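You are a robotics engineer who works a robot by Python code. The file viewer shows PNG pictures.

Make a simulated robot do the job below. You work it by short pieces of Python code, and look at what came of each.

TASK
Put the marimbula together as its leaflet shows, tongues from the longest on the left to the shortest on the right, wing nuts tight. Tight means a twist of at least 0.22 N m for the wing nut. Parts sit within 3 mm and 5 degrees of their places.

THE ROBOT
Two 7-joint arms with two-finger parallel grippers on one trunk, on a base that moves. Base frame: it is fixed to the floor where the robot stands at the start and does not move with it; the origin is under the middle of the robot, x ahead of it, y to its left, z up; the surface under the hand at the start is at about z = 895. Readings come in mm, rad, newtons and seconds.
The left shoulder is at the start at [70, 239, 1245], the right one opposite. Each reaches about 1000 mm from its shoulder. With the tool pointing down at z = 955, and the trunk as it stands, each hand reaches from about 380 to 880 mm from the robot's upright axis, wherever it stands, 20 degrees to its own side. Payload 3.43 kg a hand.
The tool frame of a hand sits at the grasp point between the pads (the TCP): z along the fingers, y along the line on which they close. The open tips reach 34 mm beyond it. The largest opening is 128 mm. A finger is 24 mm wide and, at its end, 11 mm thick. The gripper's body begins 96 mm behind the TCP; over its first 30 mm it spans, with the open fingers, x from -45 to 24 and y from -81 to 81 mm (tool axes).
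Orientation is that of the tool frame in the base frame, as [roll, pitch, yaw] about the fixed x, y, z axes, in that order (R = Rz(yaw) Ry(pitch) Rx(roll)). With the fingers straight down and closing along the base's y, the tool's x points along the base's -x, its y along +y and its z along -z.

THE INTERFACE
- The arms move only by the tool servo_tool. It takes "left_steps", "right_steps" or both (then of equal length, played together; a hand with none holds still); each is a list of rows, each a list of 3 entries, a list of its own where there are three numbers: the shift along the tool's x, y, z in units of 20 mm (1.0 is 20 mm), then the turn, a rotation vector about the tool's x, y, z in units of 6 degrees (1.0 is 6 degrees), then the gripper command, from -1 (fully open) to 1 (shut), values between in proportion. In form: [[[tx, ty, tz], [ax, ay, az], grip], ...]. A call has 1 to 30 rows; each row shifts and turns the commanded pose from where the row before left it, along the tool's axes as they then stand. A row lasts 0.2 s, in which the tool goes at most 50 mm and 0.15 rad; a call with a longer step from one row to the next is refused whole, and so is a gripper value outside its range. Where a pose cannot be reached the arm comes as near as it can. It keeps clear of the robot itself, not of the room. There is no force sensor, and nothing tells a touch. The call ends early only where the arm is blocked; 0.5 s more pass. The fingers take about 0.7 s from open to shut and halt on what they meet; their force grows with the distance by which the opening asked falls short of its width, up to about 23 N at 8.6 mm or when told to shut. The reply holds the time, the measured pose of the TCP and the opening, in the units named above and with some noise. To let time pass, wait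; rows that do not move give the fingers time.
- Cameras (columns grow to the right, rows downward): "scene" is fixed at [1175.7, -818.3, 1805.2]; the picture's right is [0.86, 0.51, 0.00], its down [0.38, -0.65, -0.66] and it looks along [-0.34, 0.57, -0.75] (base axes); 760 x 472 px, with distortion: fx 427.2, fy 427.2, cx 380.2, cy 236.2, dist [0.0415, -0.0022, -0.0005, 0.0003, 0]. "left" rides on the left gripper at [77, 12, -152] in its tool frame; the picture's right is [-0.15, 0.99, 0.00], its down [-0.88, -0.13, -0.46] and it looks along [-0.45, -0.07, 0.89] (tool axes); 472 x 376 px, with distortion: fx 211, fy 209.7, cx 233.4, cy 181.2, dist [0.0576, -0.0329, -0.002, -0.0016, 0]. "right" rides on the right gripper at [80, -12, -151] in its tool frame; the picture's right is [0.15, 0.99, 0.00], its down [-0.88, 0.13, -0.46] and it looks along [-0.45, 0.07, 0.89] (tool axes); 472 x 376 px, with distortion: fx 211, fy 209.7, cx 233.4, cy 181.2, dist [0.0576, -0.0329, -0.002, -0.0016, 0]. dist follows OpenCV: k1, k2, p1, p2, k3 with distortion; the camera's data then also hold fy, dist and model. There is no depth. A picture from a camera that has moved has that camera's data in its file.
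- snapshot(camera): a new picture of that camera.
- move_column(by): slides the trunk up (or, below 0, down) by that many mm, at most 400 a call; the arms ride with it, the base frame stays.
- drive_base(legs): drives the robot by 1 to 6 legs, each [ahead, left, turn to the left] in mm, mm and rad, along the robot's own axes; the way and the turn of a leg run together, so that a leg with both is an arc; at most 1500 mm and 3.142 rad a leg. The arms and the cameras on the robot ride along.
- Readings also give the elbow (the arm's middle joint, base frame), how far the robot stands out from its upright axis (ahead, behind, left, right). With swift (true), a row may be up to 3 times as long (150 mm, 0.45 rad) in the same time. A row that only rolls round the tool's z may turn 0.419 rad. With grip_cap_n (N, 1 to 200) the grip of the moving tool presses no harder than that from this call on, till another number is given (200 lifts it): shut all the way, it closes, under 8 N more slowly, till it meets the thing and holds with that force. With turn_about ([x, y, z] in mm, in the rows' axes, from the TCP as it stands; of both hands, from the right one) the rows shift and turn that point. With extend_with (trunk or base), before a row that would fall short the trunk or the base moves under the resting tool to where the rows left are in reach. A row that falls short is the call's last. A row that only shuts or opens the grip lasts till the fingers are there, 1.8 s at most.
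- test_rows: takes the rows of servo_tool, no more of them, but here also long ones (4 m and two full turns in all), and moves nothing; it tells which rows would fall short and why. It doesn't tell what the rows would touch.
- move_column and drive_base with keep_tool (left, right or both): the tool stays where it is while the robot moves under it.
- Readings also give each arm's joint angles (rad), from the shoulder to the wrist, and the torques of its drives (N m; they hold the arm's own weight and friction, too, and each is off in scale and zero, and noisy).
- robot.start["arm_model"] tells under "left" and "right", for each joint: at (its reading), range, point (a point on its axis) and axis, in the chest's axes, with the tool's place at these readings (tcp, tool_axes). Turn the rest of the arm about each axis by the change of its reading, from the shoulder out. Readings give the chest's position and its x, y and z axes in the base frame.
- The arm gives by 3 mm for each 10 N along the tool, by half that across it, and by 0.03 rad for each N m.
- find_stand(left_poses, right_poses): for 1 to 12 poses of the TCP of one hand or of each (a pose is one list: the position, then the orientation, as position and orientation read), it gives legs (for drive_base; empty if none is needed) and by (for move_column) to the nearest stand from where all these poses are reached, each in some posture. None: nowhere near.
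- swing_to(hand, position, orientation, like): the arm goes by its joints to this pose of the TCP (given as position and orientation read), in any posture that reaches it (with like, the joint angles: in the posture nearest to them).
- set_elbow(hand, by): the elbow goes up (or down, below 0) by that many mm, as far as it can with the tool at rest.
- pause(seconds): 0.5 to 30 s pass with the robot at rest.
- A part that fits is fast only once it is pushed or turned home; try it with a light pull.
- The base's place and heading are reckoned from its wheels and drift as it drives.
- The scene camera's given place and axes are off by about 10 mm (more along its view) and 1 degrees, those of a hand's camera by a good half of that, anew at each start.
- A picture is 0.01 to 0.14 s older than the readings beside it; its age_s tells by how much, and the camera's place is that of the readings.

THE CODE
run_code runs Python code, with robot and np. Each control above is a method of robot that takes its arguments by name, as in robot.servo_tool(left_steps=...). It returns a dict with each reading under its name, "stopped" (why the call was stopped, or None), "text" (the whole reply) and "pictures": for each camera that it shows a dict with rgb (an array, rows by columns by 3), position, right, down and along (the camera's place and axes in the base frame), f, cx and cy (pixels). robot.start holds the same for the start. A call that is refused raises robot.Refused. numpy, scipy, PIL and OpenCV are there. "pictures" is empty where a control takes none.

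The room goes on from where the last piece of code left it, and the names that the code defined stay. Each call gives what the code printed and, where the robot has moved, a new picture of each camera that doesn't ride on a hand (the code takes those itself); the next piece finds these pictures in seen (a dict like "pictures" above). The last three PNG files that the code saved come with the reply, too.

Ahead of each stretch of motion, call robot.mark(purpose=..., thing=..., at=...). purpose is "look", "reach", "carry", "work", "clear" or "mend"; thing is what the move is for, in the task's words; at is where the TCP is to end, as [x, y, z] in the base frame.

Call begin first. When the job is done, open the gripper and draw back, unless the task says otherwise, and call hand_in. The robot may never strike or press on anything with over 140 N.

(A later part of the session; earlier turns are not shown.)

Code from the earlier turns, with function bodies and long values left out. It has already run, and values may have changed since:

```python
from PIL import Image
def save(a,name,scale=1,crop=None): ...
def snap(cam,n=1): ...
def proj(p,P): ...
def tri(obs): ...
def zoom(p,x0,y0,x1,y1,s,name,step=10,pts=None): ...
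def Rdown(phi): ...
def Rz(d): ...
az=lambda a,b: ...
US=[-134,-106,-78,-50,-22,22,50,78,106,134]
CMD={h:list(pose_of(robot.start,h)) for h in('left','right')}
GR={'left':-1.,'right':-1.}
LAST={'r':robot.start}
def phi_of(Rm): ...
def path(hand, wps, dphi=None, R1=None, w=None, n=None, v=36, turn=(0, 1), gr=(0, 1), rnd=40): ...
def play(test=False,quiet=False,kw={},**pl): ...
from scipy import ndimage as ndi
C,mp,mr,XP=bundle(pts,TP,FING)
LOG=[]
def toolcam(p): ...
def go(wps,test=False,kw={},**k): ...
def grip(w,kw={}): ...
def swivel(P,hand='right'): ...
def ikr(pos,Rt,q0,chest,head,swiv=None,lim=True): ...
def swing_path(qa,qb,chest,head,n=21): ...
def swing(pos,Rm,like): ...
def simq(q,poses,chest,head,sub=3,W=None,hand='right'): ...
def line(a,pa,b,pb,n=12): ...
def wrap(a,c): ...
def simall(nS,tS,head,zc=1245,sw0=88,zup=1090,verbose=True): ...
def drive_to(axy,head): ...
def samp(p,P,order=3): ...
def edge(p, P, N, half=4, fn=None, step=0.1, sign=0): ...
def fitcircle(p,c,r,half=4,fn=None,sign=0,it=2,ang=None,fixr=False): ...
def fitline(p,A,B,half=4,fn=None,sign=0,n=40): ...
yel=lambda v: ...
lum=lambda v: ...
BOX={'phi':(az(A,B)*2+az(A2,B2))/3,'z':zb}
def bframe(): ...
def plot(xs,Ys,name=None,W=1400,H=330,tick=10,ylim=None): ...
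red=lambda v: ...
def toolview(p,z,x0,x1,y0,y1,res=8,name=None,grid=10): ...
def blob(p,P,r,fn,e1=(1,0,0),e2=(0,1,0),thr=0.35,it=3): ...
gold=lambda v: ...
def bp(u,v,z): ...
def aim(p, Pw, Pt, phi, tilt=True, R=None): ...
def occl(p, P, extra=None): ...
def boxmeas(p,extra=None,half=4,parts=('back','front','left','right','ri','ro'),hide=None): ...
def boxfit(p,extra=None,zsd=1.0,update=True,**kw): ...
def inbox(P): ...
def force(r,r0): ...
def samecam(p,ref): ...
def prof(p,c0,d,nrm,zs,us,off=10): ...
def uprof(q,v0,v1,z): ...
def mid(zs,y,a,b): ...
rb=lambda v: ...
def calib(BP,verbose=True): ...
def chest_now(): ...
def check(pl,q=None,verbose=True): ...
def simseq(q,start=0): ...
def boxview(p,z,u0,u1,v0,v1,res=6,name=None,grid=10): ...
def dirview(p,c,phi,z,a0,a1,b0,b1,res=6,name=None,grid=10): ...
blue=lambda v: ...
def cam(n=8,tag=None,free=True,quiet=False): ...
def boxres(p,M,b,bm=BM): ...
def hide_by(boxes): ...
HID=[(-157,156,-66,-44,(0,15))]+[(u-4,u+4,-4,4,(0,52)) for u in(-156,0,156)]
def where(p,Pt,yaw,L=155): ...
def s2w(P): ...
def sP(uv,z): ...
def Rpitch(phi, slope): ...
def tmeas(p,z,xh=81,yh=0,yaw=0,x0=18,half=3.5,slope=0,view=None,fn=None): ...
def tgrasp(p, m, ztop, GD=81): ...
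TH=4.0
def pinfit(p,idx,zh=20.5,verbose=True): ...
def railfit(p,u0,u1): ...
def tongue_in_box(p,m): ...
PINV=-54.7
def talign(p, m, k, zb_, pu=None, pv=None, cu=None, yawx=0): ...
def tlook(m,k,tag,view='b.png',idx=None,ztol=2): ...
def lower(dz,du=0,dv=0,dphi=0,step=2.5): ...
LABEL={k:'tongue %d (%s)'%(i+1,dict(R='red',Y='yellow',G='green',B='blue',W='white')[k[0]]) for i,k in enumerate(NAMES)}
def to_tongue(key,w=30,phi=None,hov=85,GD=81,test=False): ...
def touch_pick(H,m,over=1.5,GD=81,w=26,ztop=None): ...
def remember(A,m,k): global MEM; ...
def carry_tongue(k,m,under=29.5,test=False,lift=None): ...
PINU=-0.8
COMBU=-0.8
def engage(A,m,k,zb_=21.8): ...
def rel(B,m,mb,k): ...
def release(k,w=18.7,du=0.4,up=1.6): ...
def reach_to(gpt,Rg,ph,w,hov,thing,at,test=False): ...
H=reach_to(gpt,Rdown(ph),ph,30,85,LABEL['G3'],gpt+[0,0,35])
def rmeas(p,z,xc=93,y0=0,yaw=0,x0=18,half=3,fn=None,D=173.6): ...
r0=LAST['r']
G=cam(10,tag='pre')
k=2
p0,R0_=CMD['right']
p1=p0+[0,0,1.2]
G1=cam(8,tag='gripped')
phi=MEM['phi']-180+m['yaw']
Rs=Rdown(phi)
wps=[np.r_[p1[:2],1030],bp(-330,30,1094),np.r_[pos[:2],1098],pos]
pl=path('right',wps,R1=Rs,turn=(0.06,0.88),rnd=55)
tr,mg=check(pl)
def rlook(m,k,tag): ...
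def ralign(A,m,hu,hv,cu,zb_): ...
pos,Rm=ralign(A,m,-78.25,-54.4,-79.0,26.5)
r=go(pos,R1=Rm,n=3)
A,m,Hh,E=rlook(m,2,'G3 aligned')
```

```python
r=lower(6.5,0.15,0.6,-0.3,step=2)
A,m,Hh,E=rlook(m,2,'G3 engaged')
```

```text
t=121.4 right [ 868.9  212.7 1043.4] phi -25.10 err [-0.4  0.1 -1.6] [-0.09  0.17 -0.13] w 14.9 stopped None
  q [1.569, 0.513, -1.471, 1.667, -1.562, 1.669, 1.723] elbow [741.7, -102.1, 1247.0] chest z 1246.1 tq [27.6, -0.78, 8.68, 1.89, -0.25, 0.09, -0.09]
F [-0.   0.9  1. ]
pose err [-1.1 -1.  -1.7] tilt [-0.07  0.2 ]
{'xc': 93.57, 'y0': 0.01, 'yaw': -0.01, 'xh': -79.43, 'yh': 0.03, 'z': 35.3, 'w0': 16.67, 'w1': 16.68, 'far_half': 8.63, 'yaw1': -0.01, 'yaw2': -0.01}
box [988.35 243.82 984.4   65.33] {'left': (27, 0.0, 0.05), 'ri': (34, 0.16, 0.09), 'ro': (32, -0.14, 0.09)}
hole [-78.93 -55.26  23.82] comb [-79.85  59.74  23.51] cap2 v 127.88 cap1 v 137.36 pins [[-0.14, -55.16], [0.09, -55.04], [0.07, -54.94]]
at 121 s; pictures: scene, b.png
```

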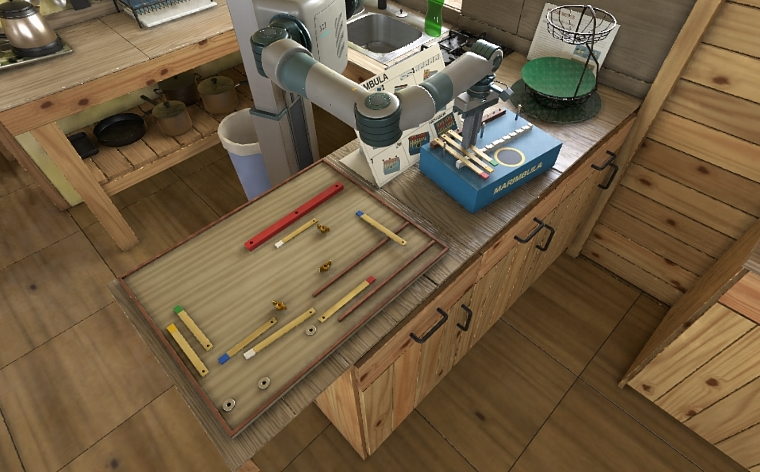

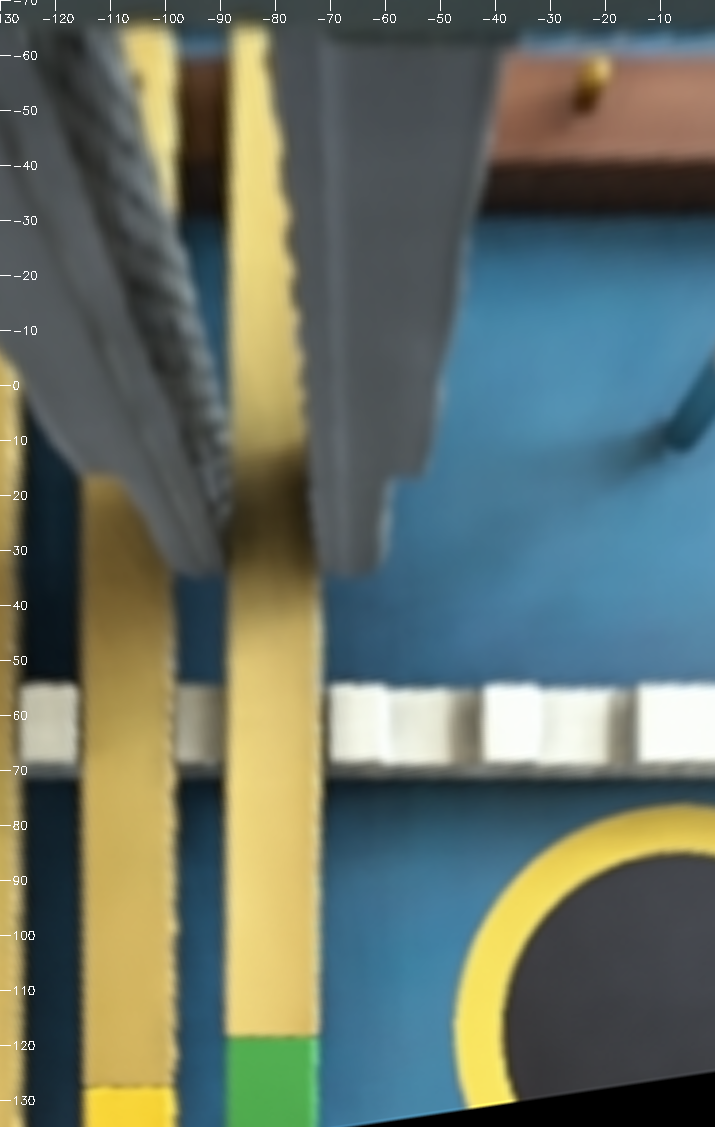

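```python
def seat(dz,du,dv,dphi=0):
    eu,ev=bframe(); p0,R0_=CMD['right']; r0=LAST['r']; p1=p0+du*eu+dv*ev; R1_=Rz(dphi)@R0_
    zs_=[0,0.3]+list(np.linspace(0.3,dz,4)[1:])
    r=play(right=([(p1-[0,0,z],R1_) for z in zs_],[1.]*len(zs_))); print('F',force(r,r0)); return r
r=seat(6.0,1.1,0.8)
A,m,Hh,E=rlook(m,2,'G3 seated')
```

```text
t=122.8 right [ 870.5  213.1 1041. ] phi -25.04 err [ 0.  -0.2  2. ] [-0.18 -0.17 -0.08] w 14.9 stopped None
  q [1.566, 0.508, -1.475, 1.663, -1.573, 1.663, 1.721] elbow [739.6, -99.7, 1246.6] chest z 1246.2 tq [22.91, -1.08, 6.89, 1.41, 0.12, -0.02, 0.01]
F [-0.7 -0.9  7.7]
pose err [-1.1 -1.1  2. ] tilt [-0.18 -0.16]
{'xc': 93.77, 'y0': 0.05, 'yaw': 0.14, 'xh': -79.23, 'yh': -0.15, 'z': 35.3, 'w0': 16.79, 'w1': 16.87, 'far_half': 8.57, 'yaw1': 0.11, 'yaw2': 0.18}
box [987.72 243.19 983.79  65.3 ] {'left': (32, -0.03, 0.13), 'ri': (34, 0.16, 0.06), 'ro': (34, -0.13, 0.05)}
hole [-77.   -53.65  21.61] comb [-78.02  61.34  22.06] cap2 v 127.90 cap1 v 137.40 pins [[0.76, -55.0], [1.35, -55.45], [1.43, -55.43]]
at 123 s; pictures: scene, b.png
```

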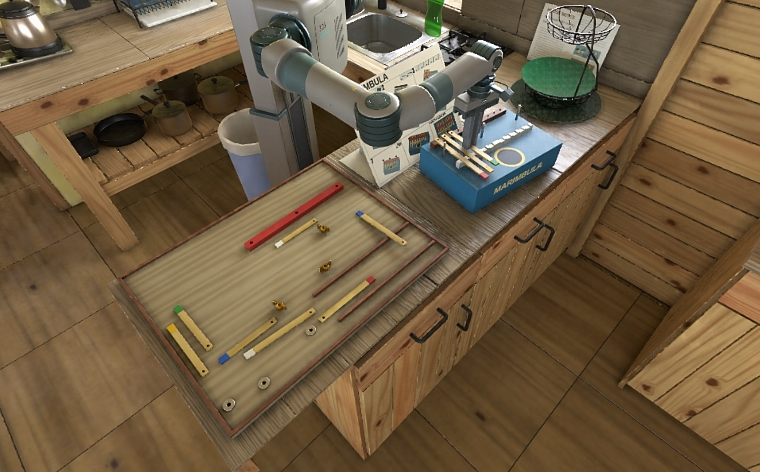

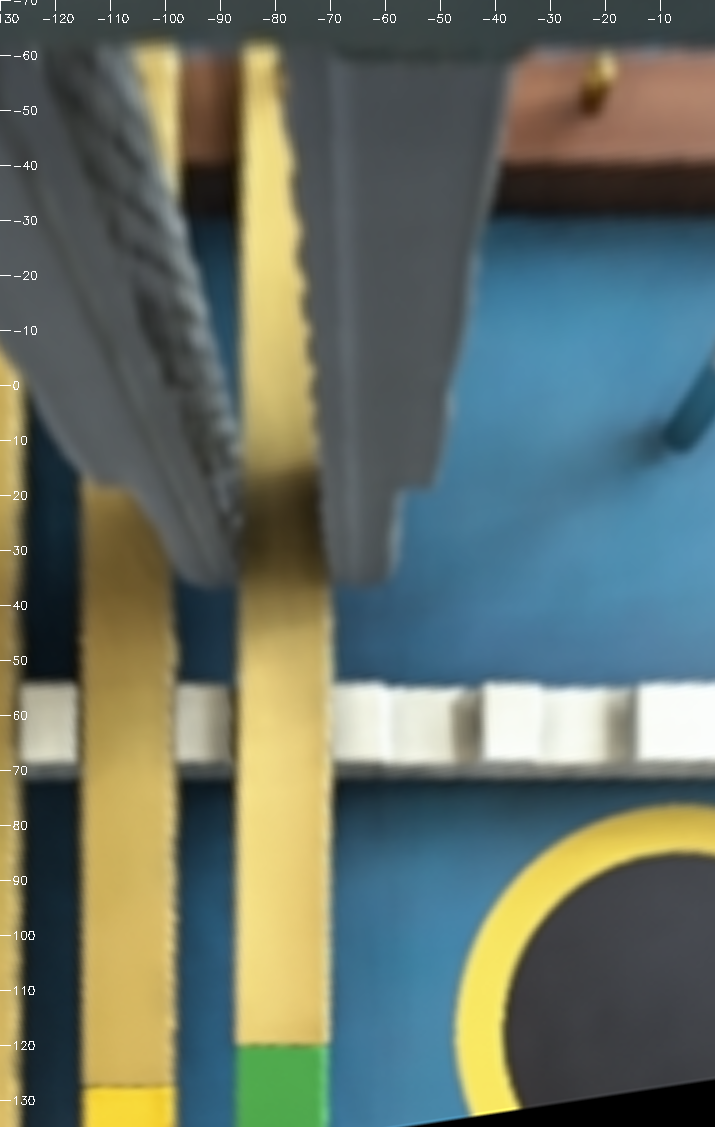

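```python
robot.mark(purpose='mend',thing=LABEL['G3'],at=[float(x) for x in CMD['right'][0]])
eu,ev=bframe(); p0,R0_=CMD['right']
r=play(right=([(p0+[0,0,3.2],R0_),(p0+[0,0,3.4]-0.8*eu-0.3*ev,R0_),(p0+[0,0,3.0]-0.8*eu-0.3*ev,R0_)],[1.]*3))
A,m,Hh,E=rlook(m,2,'G3 eased')
```

```text
t=123.7 right [ 868.7  212.3 1040.3] phi -25.21 err [-1.1 -0.4 -1.7] [-0.04  0.4  -0.25] w 14.9 stopped None
  q [1.564, 0.511, -1.473, 1.663, -1.564, 1.665, 1.721] elbow [739.8, -99.6, 1248.0] chest z 1244.6 tq [27.54, -1.72, 9.51, 1.24, -0.05, 0.27, -0.03]
pose err [-1.6 -1.  -1.7] tilt [-0.03  0.33]
{'xc': 93.8, 'y0': 0.08, 'yaw': 0.12, 'xh': -79.2, 'yh': -0.09, 'z': 35.3, 'w0': 16.72, 'w1': 16.88, 'far_half': 8.48, 'yaw1': 0.06, 'yaw2': 0.19}
box [987.66 243.44 983.91  65.25] {'left': (30, -0.02, 0.1), 'ri': (34, 0.17, 0.07), 'ro': (32, -0.12, 0.07)}
hole [-78.27 -54.56  21.51] comb [-79.38  60.43  20.94] cap2 v 127.94 cap1 v 137.49 pins [[0.76, -54.97], [1.34, -55.52], [1.54, -55.24]]
at 124 s; pictures: scene, b.png
```

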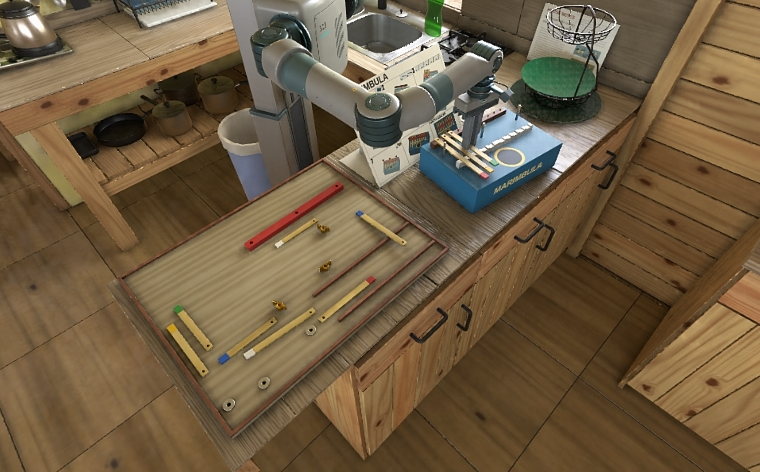

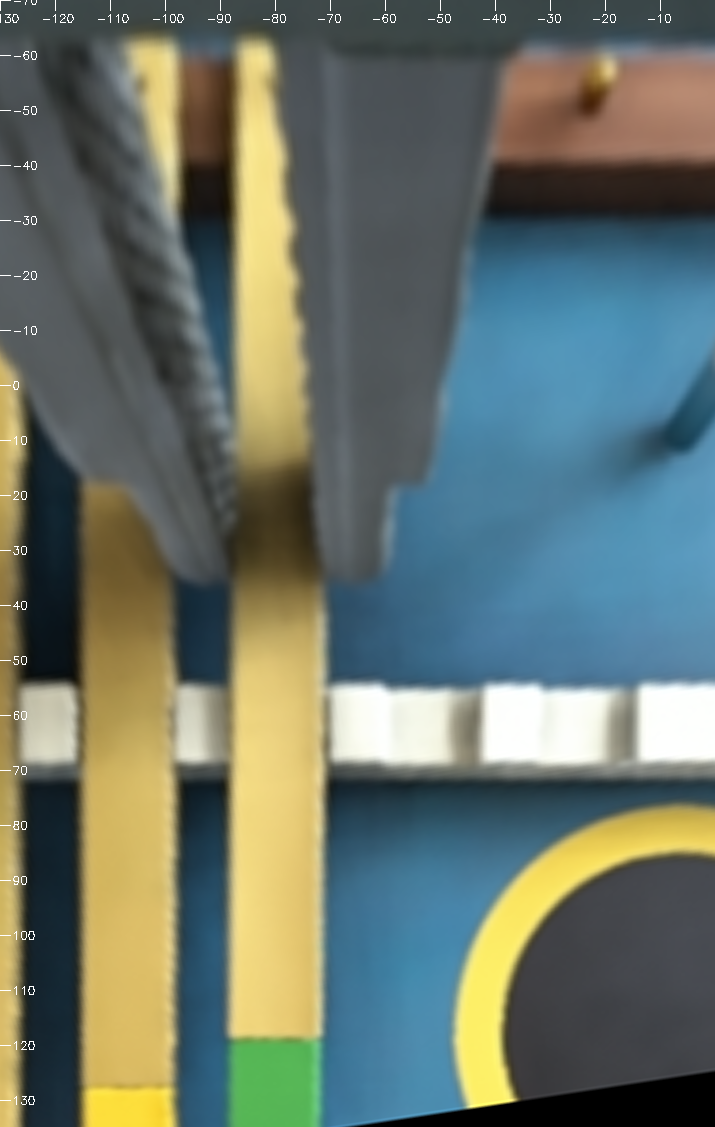

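```python
robot.mark(purpose='carry',thing=LABEL['G3'],at=[float(x) for x in CMD['right'][0]-[0,0,3]])
r=lower(3.4,step=1.2)
A,m,Hh,E=rlook(m,2,'G3 seated')
```

```text
t=124.6 right [ 869.8  213.1 1039.2] phi -25.21 err [-0.   0.4  0.6] [ 0.06  0.48 -0.25] w 14.9 stopped None
  q [1.56, 0.511, -1.473, 1.662, -1.564, 1.662, 1.719] elbow [739.4, -103.0, 1244.2] chest z 1244.7 tq [25.93, -0.6, 7.76, 2.23, -0.16, 0.22, -0.04]
F [2.2 1.9 2.4]
pose err [-1.2 -1.1 -0.2] tilt [0.05 0.51]
{'xc': 93.64, 'y0': 0.09, 'yaw': 0.11, 'xh': -79.36, 'yh': -0.06, 'z': 35.3, 'w0': 16.76, 'w1': 16.76, 'far_half': 8.52, 'yaw1': 0.12, 'yaw2': 0.11}
box [988.11 243.53 984.18  65.3 ] {'left': (32, -0.01, 0.15), 'ri': (33, 0.16, 0.05), 'ro': (32, -0.16, 0.05)}
hole [-78.33 -54.82  19.58] comb [-79.41  60.17  18.6 ] cap2 v 127.96 cap1 v 137.56 pins [[0.47, -55.18], [1.09, -55.68], [0.97, -54.72]]
at 125 s; pictures: scene, b.png
```

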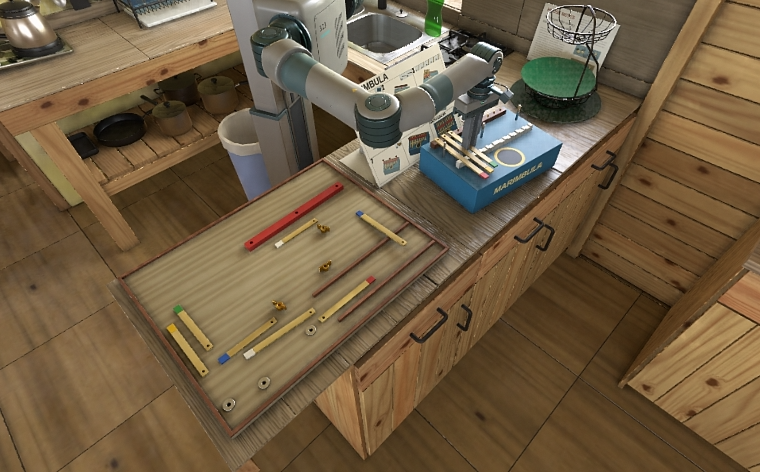

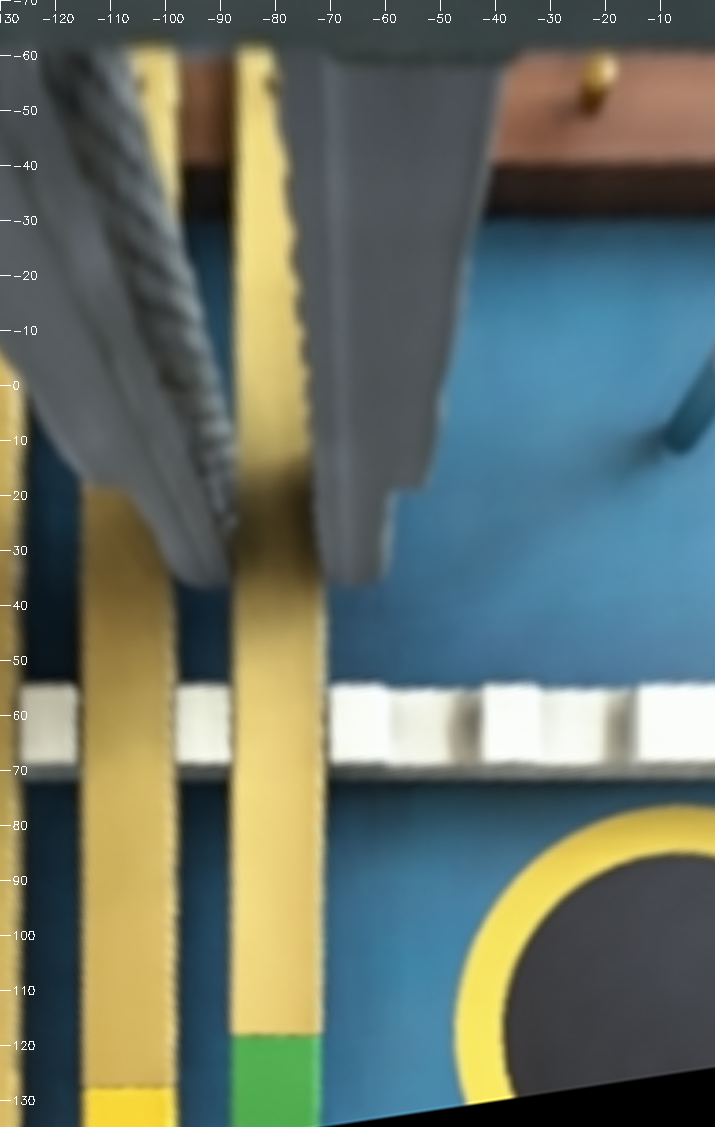

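```python
B2=release(2,w=18.4,du=0.7)
S9=samecam(snap('scene',8),C['S']); zoom(S9,420,115,510,190,10,'a.png')
```

```text
t=126.5 right [ 871.2  213.  1053. ] phi -25.21 err [ 1.1 -0.3 -1.2] [-0.05  0.53 -0.25] w 18.2 stopped None
  q [1.58, 0.508, -1.463, 1.653, -1.548, 1.681, 1.716] elbow [741.7, -99.6, 1252.0] chest z 1244.7 tq [27.81, -2.04, 9.66, 1.79, -0.06, 0.31, -0.03]
pose err [ 0.6 -1.3 -1.6] tilt [0.02 0.52]
box [988.61 243.33 984.44  65.38] {'left': (28, 0.0, 0.1), 'ri': (36, 0.15, 0.08), 'ro': (34, -0.11, 0.11)}
at 127 s; pictures: scene, c.png, a.png
```

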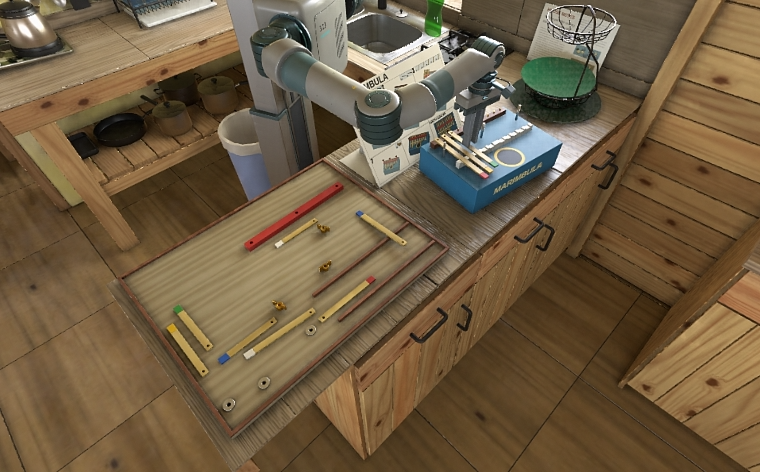

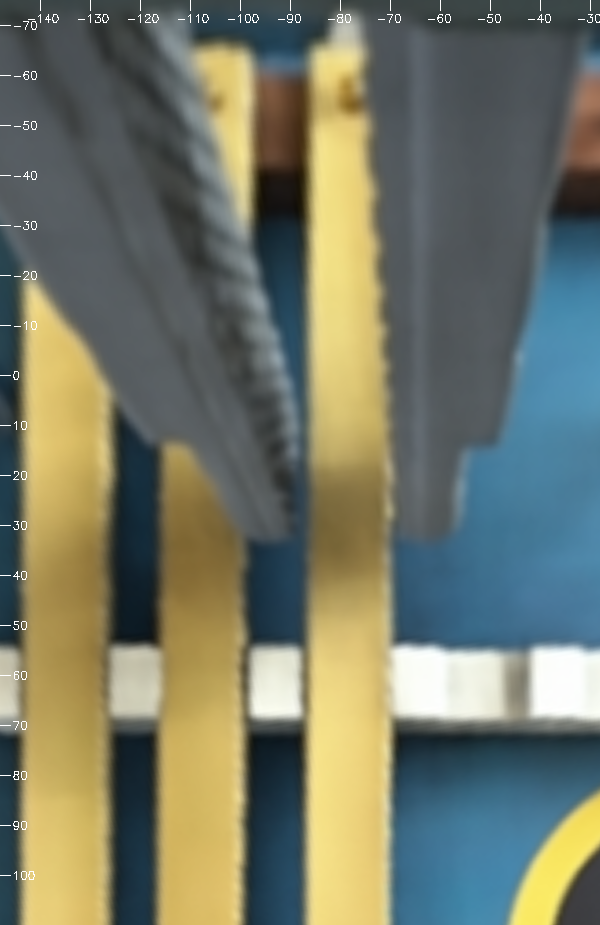

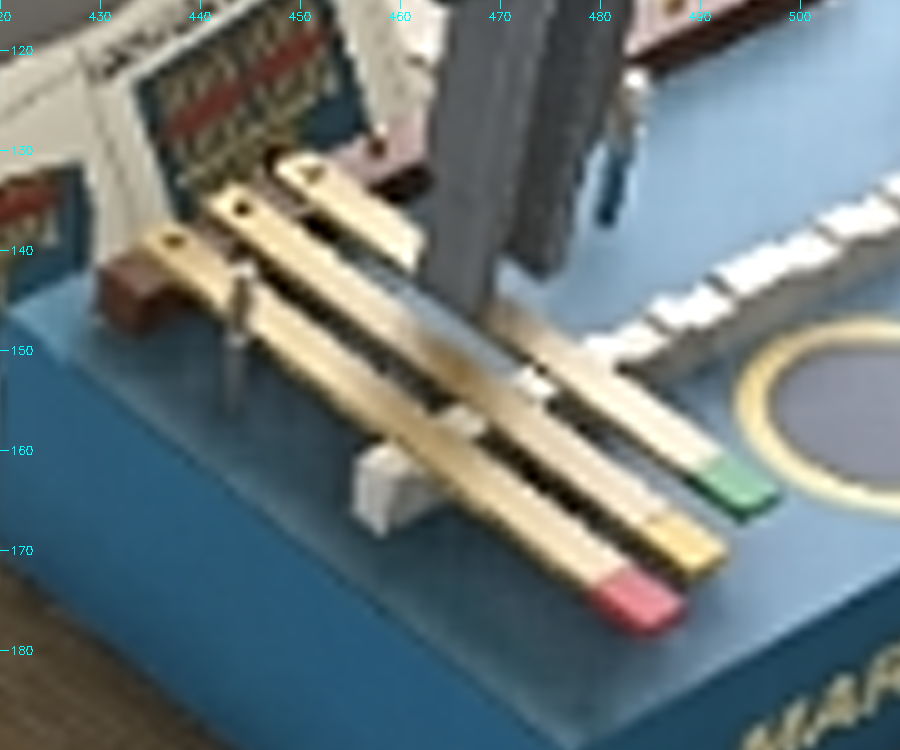

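```python
print(PINU,PINV,COMBU,HID,BOX,MEM)
S=snap('scene'); Image.fromarray(S['rgb']).resize((1520,944),Image.LANCZOS).save('a.png')
P=cam(8,tag='after G3'); Image.fromarray(np.clip(P['rgb'],0,255).astype('uint8')).resize((944,752),Image.LANCZOS).save('b.png')
```

```text
-0.8 -54.7 -0.8 [(-157, 156, -66, -44, (0, 15)), (-160, -152, -4, 4, (0, 52)), (-4, 4, -4, 4, (0, 52)), (152, 160, -4, 4, (0, 52)), (-157, 156, 53, 68, (0, 19)), (-143, -125, -66, 160, (14, 20)), (-115, -97, -66, 151, (14, 20)), (-87, -69, -66, 142, (14, 20))] {'phi': np.float64(65.37955772015421), 'z': np.float64(984.4433469883322), 'ring': array([988.615, 243.329, 984.443])} {'P': array([833.391, 314.713, 984.7  ]), 'phi': np.float64(155.91821475849642), 'eu': array([0.416, 0.91 , 0.   ])}
pose err [ 0.6 -1.3 -1.6] tilt [0.02 0.52]
at 127 s; pictures: a.png, b.png
```

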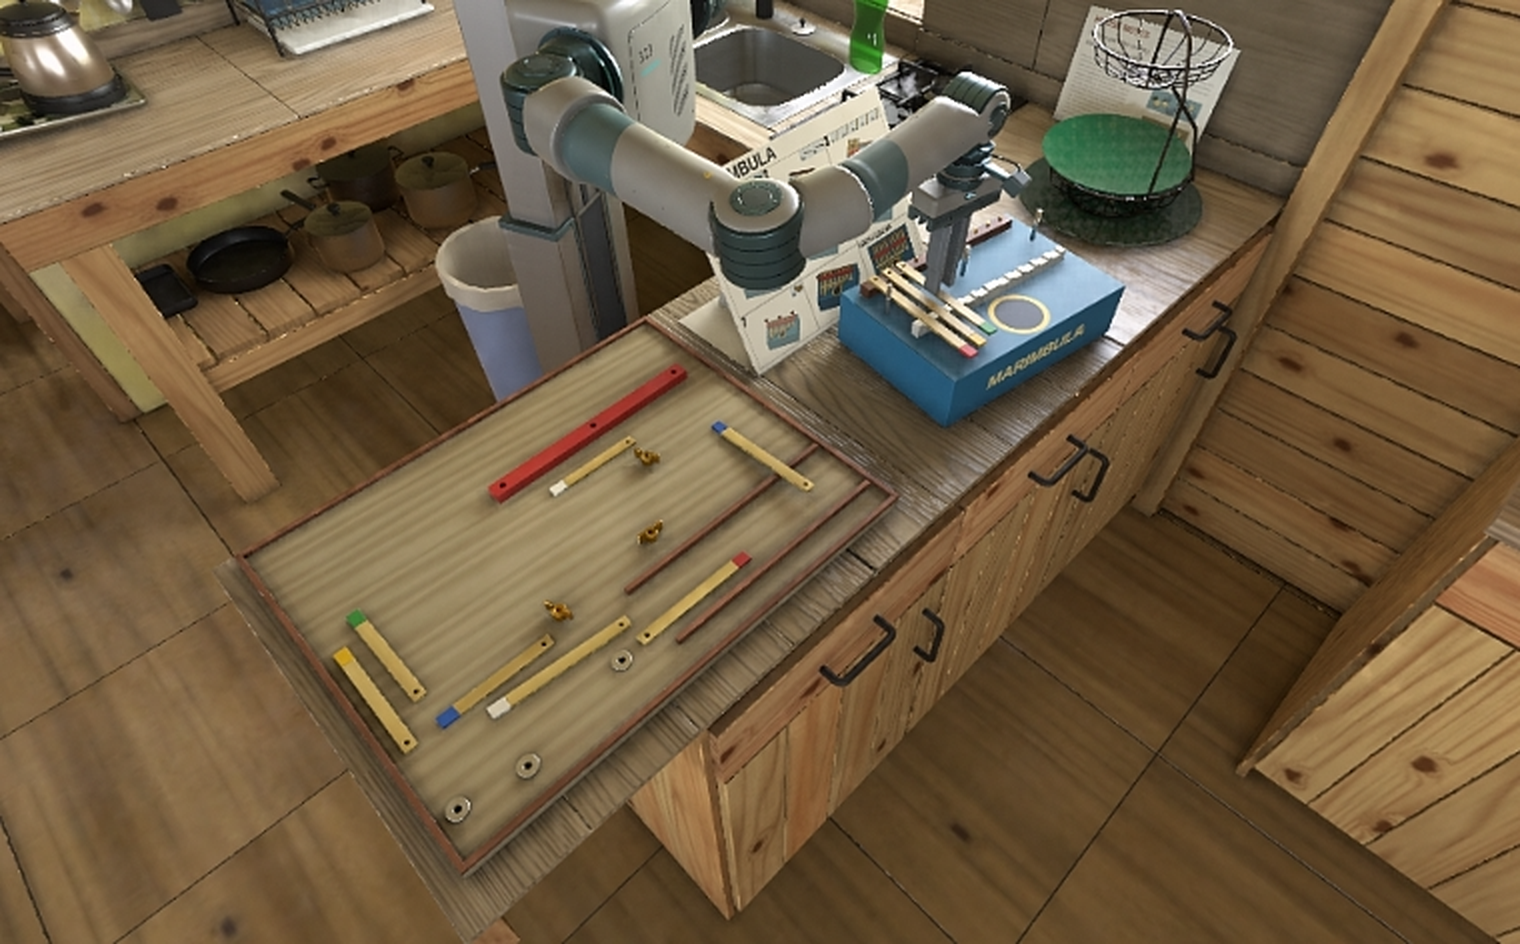

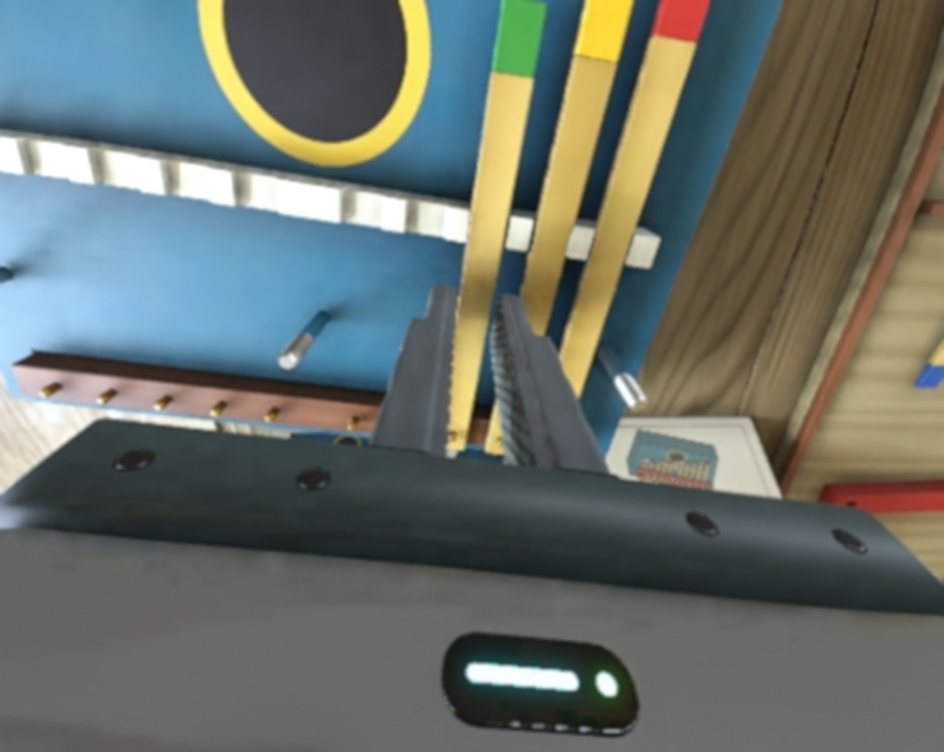

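```python
res=to_tongue('B4')
if res: 
    H,m=res
    Image.fromarray(np.clip(H['rgb'],0,255).astype('uint8')).resize((944,752),Image.LANCZOS).save('b.png')
```

```text
rows 14 end q [ 1.46  1.38 -1.46  2.13 -1.67  1.55  1.17] margin J6 0.27 max step 0.09 elbow z 1234.0 1273.0
t=130.8 right [ 755.7 -134.1  999.6] phi -16.84 err [-2.3  0.4 -1.8] [ 0.07  0.35 -0.29] w 30.0 stopped None
  q [1.415, 1.379, -1.426, 2.133, -1.677, 1.546, 1.175] elbow [495.2, -366.6, 1233.7] chest z 1246.9 tq [13.15, 0.94, 8.84, 2.34, -0.3, 0.23, 0.01]
pose err [-2.3 -0.5 -2.3] tilt [-1.42 -4.51]
{'xh': 81.92, 'yh': -3.15, 'yhole': -3.04, 'yaw': -0.61, 'w0': 16.74, 'w1': 16.23, 'r': 2.95, 'end': 10.19, 'z': 84.24, 'yaw1': -0.46, 'yaw2': -0.76, 'e': 0.1}
at 131 s; pictures: scene, a.png, b.png
```

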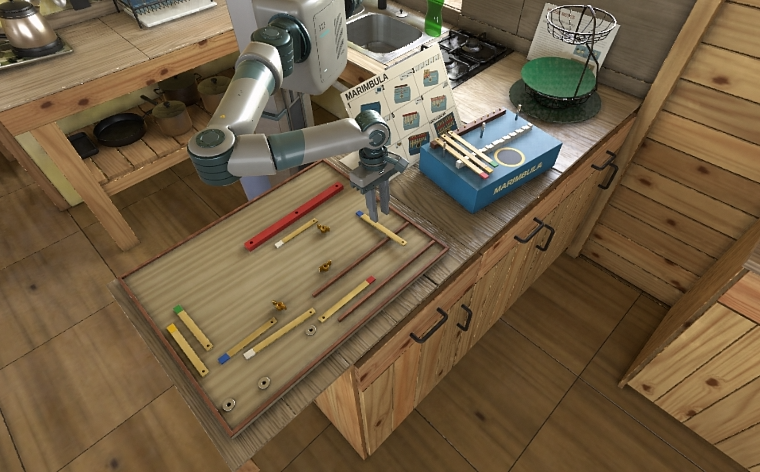

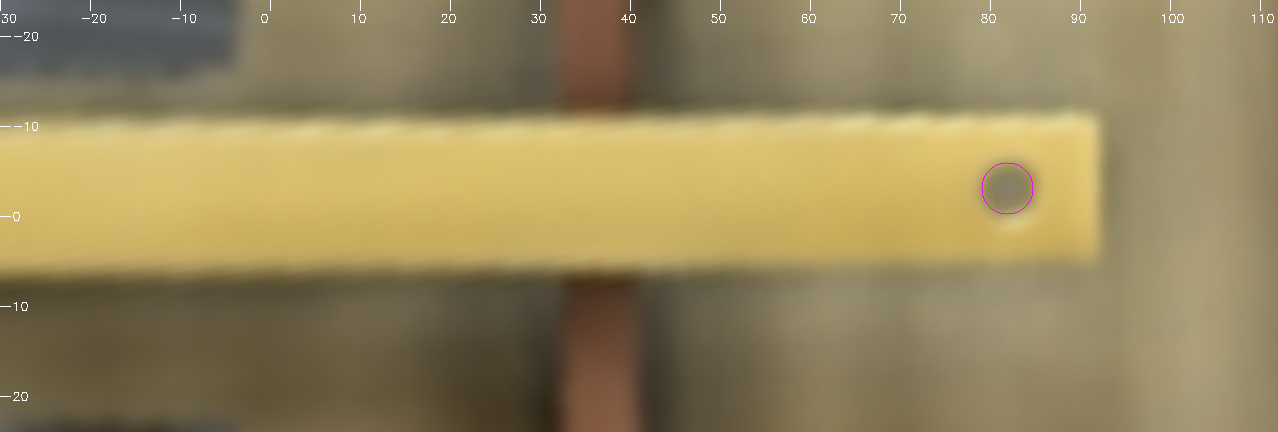

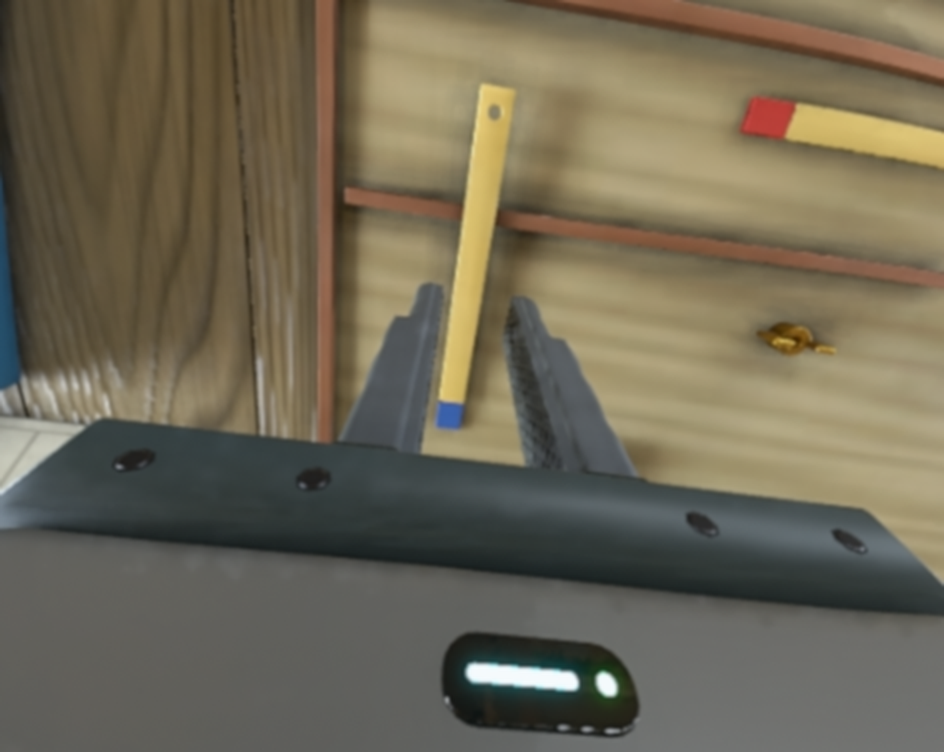

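```python
G,m2,F,dz=touch_pick(H,m,over=0)
def ray_pt(p,Pt): 
    Pe,Re=p['tool']; return proj(p,(Pe+Re@np.array(Pt))[None])[0]
uvH=ray_pt(H,[m['xh'],m['yhole'],m['z']]); uvG=ray_pt(G,[m2['xh'],m2['yhole'],m2['z']])
print(uvH,uvG)
Image.fromarray(np.clip(G['rgb'],0,255).astype('uint8')).resize((944,752),Image.LANCZOS).save('b.png')
```

```text
t=132.6 right [ 761.5 -131.9  951.6] phi -16.16 err [-1.9  1.9 -1.1] [ 0.13  0.39 -0.21] w 27.1 stopped None
  q [1.415, 1.358, -1.557, 2.107, -1.747, 1.436, 1.175] elbow [500.9, -363.2, 1223.8] chest z 1242.3 tq [13.99, 2.18, 8.97, 2.06, -0.16, 0.23, -0.03]
pose err [-2.1  0.9 -1.5] tilt [-1.36 -4.48]
F [ 1.2  1.6 -2.4] held back 0.8 tcp z 951.2
{'xh': 81.78, 'yh': 1.58, 'yhole': 1.65, 'yaw': -0.08, 'w0': 16.79, 'w1': 16.19, 'r': 3.08, 'end': 10.08, 'z': 35.3, 'yaw1': 0.15, 'yaw2': -0.32, 'e': 0.07}
[246.793  55.883] [256.76  53.19]
at 133 s; pictures: scene, a.png, b.png
```

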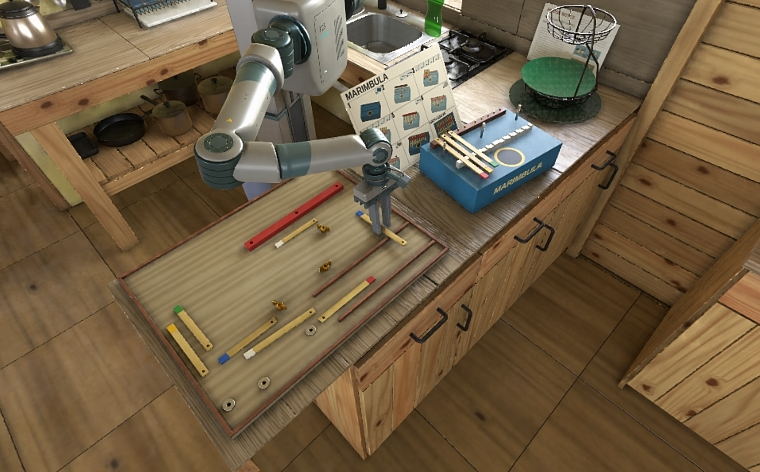

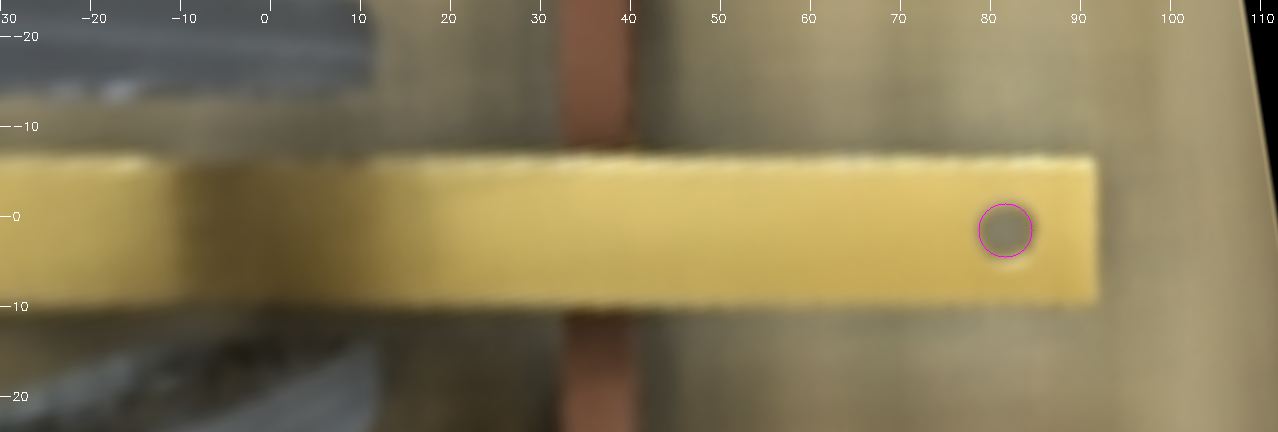

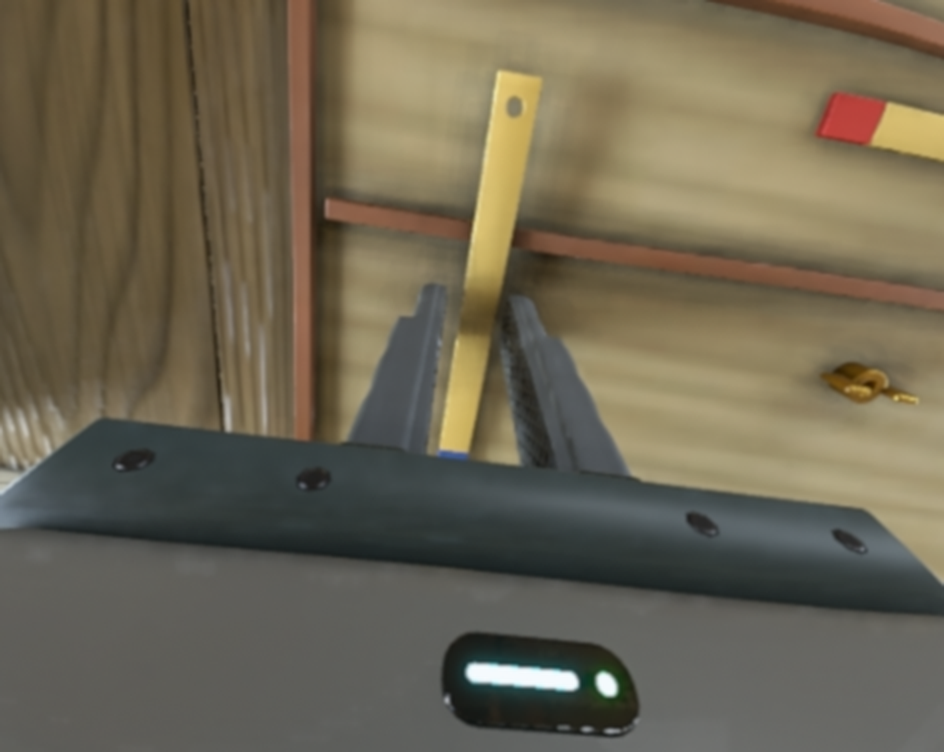

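```python
print([(i,p['tag']) for i,p in enumerate(LOG)][-45:])
for i,p in enumerate(LOG):
    if p['tag']=='pre' or (p['tag'] and 'R1' in p['tag'] ) or (p['tag'] and 'Y2' in p['tag'] ):
        try:
            print(i,p['tag'],p['tool'][0].round(1),round(p['w'],1)); tmeas(p,35.3,81)
        except Exception as e: print(e)
# cap boundary in both views
def capx(p,z,y,x0,x1):
    T=toolcam(p); xs=np.arange(x0,x1,.25); v=samp(T,np.c_[xs,np.full_like(xs,y),np.full_like(xs,z)]); f=v[:,0]-v[:,2]; g=np.gradient(ndi.gaussian_filter1d(f,4)); return xs[np.nanargmax(g)]
xH=capx(H,84.24,-1.5,-110,-60); xG=capx(G,35.3,1.7,-92,-60); print(xH,xG)
X,e=tri([(H,ray_pt(H,[xH,-1.5,84.24])),(G,ray_pt(G,[xG,1.7,35.3]))]); print(X,e,G['tool'][1].T@(X-G['tool'][0]))
```

```text
[(10, 'rail above'), (11, 'rail in'), (12, 'rail in2'), (13, 'rail in3'), (14, 'rail in4'), (15, 'rail released'), (16, 'left end'), (17, 'comb hover'), (18, 'comb pre'), (19, 'comb gripped'), (20, 'comb over'), (21, 'comb over'), (22, 'comb above'), (23, 'comb in'), (24, 'comb in'), (25, 'comb in'), (26, 'R1 hover'), (27, 'R1 pre'), (28, 'R1 gripped'), (29, 'R1 over'), (30, 'R1 aligned'), (31, 'R1 seated'), (32, 'R1 released'), (33, 'Y2 hover'), (34, 'pre'), (35, 'gripped'), (36, 'lifted'), (37, 'Y2 over'), (38, 'Y2 engaged'), (39, 'Y2 seated'), (40, 'released'), (41, 'tongue 3 (green) hover'), (42, 'pre'), (43, 'gripped'), (44, 'G3 over'), (45, 'G3 over'), (46, 'G3 aligned'), (47, 'G3 engaged'), (48, 'G3 seated'), (49, 'G3 eased'), (50, 'G3 seated'), (51, 'released'), (52, 'after G3'), (53, 'B4 hover'), (54, 'pre')]
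26 R1 hover [ 705.1 -181.6  996.7] 33.5
{'xh': 79.21, 'yh': -1.32, 'yhole': 1.9, 'yaw': -0.43, 'w0': 19.19, 'w1': 18.17, 'r': 3.0, 'end': 9.26, 'z': 35.3, 'yaw1': 0.0, 'yaw2': -0.86, 'e': 0.26}
27 R1 pre [ 709.4 -181.4  941.3] 31.3
{'xh': 82.82, 'yh': 0.31, 'yhole': 0.34, 'yaw': -0.03, 'w0': 17.27, 'w1': 17.33, 'r': 3.22, 'end': 10.34, 'z': 35.3, 'yaw1': -0.05, 'yaw2': -0.01, 'e': 0.06}
28 R1 gripped [ 709.9 -180.5  941.7] 15.1
{'xh': 82.08, 'yh': 1.19, 'yhole': 1.23, 'yaw': 0.38, 'w0': 17.46, 'w1': 17.46, 'r': 3.19, 'end': 10.42, 'z': 35.3, 'yaw1': 0.38, 'yaw2': 0.38, 'e': 0.06}
29 R1 over [ 848.9  158.9 1045.2] 15.1
{'xh': 82.42, 'yh': 1.31, 'yhole': 1.42, 'yaw': 0.18, 'w0': 17.3, 'w1': 17.46, 'r': 3.13, 'end': 10.4, 'z': 35.3, 'yaw1': 0.12, 'yaw2': 0.25, 'e': 0.08}
30 R1 aligned [ 851.   158.1 1042.7] 15.1
{'xh': 82.24, 'yh': 1.3, 'yhole': 1.6, 'yaw': 0.2, 'w0': 17.36, 'w1': 17.41, 'r': 3.18, 'end': 10.59, 'z': 35.3, 'yaw1': 0.18, 'yaw2': 0.22, 'e': 0.07}
31 R1 seated [ 849.9  158.5 1032.4] 15.1
{'xh': 81.56, 'yh': 1.25, 'yhole': 0.77, 'yaw': 0.12, 'w0': 17.29, 'w1': 17.49, 'r': 2.75, 'end': 11.28, 'z': 35.3, 'yaw1': 0.03, 'yaw2': 0.2, 'e': 0.07}
32 R1 released [ 851.   156.4 1031.3] 24.0
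{'xh': 81.43, 'yh': 2.03, 'yhole': 1.05, 'yaw': -0.01, 'w0': 17.33, 'w1': 17.33, 'r': 2.67, 'end': 11.39, 'z': 35.3, 'yaw1': -0.02, 'yaw2': -0.01, 'e': 0.06}
33 Y2 hover [ 616.5 -392.9  990.8] 30.0
numpy/_core/fromnumeric.py:3860: RuntimeWarning: Mean of empty slice.
  return _methods._mean(a, axis=axis, dtype=dtype,
numpy/_core/_methods.py:144: RuntimeWarning: invalid value encountered in scalar divide
  ret = ret.dtype.type(ret / rcount)
Initial guess is outside of provided bounds
34 pre [ 619.4 -392.9  941.2] 26.4
{'xh': 80.63, 'yh': 1.29, 'yhole': 1.22, 'yaw': -0.04, 'w0': 16.68, 'w1': 16.53, 'r': 2.87, 'end': 10.09, 'z': 35.3, 'yaw1': 0.02, 'yaw2': -0.1, 'e': 0.06}
37 Y2 over [ 861.3  182.1 1053.8] 15.1
{'xh': 80.87, 'yh': 0.34, 'yhole': 0.6, 'yaw': -0.02, 'w0': 16.68, 'w1': 16.47, 'r': 2.92, 'end': 10.2, 'z': 35.3, 'yaw1': 0.07, 'yaw2': -0.1, 'e': 0.07}
38 Y2 engaged [ 862.9  184.4 1044.4] 15.1
{'xh': 80.85, 'yh': 0.3, 'yhole': 0.38, 'yaw': -0.08, 'w0': 16.63, 'w1': 16.57, 'r': 3.03, 'end': 10.23, 'z': 35.3, 'yaw1': -0.06, 'yaw2': -0.11, 'e': 0.05}
39 Y2 seated [ 861.   184.8 1039.3] 15.1
{'xh': 80.79, 'yh': 0.33, 'yhole': -0.82, 'yaw': -0.07, 'w0': 16.63, 'w1': 16.54, 'r': 3.01, 'end': 10.29, 'z': 35.3, 'yaw1': -0.04, 'yaw2': -0.11, 'e': 0.05}
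42 pre [ 421.2 -547.1  941.2] 26.6
{'xh': 61.94, 'yh': -0.56, 'yhole': -11.06, 'yaw': -0.25, 'w0': 16.73, 'w1': 16.68, 'r': 3.34, 'end': 10.85, 'z': 35.3, 'yaw1': -0.22, 'yaw2': -0.28, 'e': 0.04}
54 pre [ 761.3 -132.9  951.2] 27.1
{'xh': 81.78, 'yh': 1.58, 'yhole': 1.65, 'yaw': -0.08, 'w0': 16.79, 'w1': 16.19, 'r': 3.08, 'end': 10.08, 'z': 35.3, 'yaw1': 0.15, 'yaw2': -0.32, 'e': 0.07}
-81.0 -80.75
[ 684.891 -112.492  907.336] [array([ 0.2, -0. ]), array([-0.2,  0. ])] [-82.403   1.627  37.244]
at 133 s; pictures: none, as the robot has not moved
```

```python
fn0=lambda v:v[...,0]+0.5*v[...,1]-0.5*v[...,2]
def wprof(p,z,yh,yaw=0,xs=np.arange(-70,90,10),fn=fn0):
    T=toolcam(p); out=[]
    for x in xs:
        y=yh+np.tan(np.radians(yaw))*(x-81)
        try:
            a1=fitline(T,[x-4,y-8,z],[x+4,y-8,z],2,fn,1,n=12); a2=fitline(T,[x-4,y+8,z],[x+4,y+8,z],2,fn,-1,n=12)
            out.append((a2[0][1]+a2[1][1]-a1[0][1]-a1[1][1])/2)
        except Exception as e: out.append(np.nan)
    return np.array(out)
xs=np.arange(-70,90,10); print(xs)
for i,yh in((34,1.29),(37,0.34),(42,-0.6),(54,1.58)): print(i,wprof(LOG[i],35.3,yh).round(2))
print('H',wprof(H,84.24,-3.15,-0.6).round(2))
# rod width / hole seen from other views
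for i in (26,27,28,33):
    p=LOG[i]; Pw=G['tool'][0]+G['tool'][1]@[81.78,1.6,37]; uv=proj(p,Pw[None])[0]; print(i,uv)
```

```text
[-70 -60 -50 -40 -30 -20 -10   0  10  20  30  40  50  60  70  80]
34 [16.64 16.71 16.78 16.91 17.01 16.93 16.65 16.78 16.59 16.55 16.77 16.56 16.57 16.6  16.57 16.55]
37 [  nan   nan 14.88 15.53   nan 16.06 16.7  18.   15.3  16.66 16.5  16.65 16.74 16.63 16.63 16.43]
42 [16.61 16.61 16.63 16.61 16.87 16.97 16.96 16.94 16.58 16.71 16.74 16.71 16.79 16.69 16.67 16.69]
54 [16.5  16.55 16.59 16.67 16.67 16.65 15.99 16.04 16.15 16.6  16.68 16.79 16.55 16.39 16.41 16.16]
H [16.56 16.47 16.53 16.64 16.63 16.81 16.76 16.67 16.4  16.4  16.72 16.9  16.67 16.46 16.37 16.12]
26 [194.916 -15.031]
27 [183.121 -45.742]
28 [185.122 -44.119]
33 [-16.823  43.478]
at 133 s; pictures: none, as the robot has not moved
```

```python
p0,R0_=CMD['right']
robot.mark(purpose='carry',thing=LABEL['B4'],at=[float(x) for x in bp(US[3],26,1039)])
p1=p0+R0_@[0.5,0.9,2.4]
r=play(right=([(p1,R0_),(p1,R0_),(p1,R0_)],[GR['right'],1.,1.]))
Gg=cam(10,tag='B4 gripped'); m=tmeas(Gg,35.3,81,1,view='a.png'); print(wprof(Gg,35.3,m['yh'],m['yaw']).round(2))
```

```text
t=133.4 right [ 761.7 -132.3  950.8] phi -16.16 err [-2.1  2.6  0.4] [ 0.2   0.37 -0.21] w 14.9 stopped None
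  q [1.412, 1.36, -1.559, 2.101, -1.747, 1.431, 1.168] elbow [500.9, -363.2, 1223.8] chest z 1242.3 tq [12.52, 2.06, 7.84, 0.92, -0.54, 0.23, -0.06]
pose err [-2.8  1.3 -0.1] tilt [-1.26 -4.45]
{'xh': 81.56, 'yh': -0.05, 'yhole': 0.06, 'yaw': -0.07, 'w0': 16.93, 'w1': 16.29, 'r': 3.11, 'end': 10.16, 'z': 35.3, 'yaw1': 0.19, 'yaw2': -0.32, 'e': 0.05}
[  nan   nan 14.6  14.97   nan   nan 15.48 18.09 16.23 16.81 16.88 16.79 16.7  16.43 16.46 16.38]
at 133 s; pictures: scene, a.png
```

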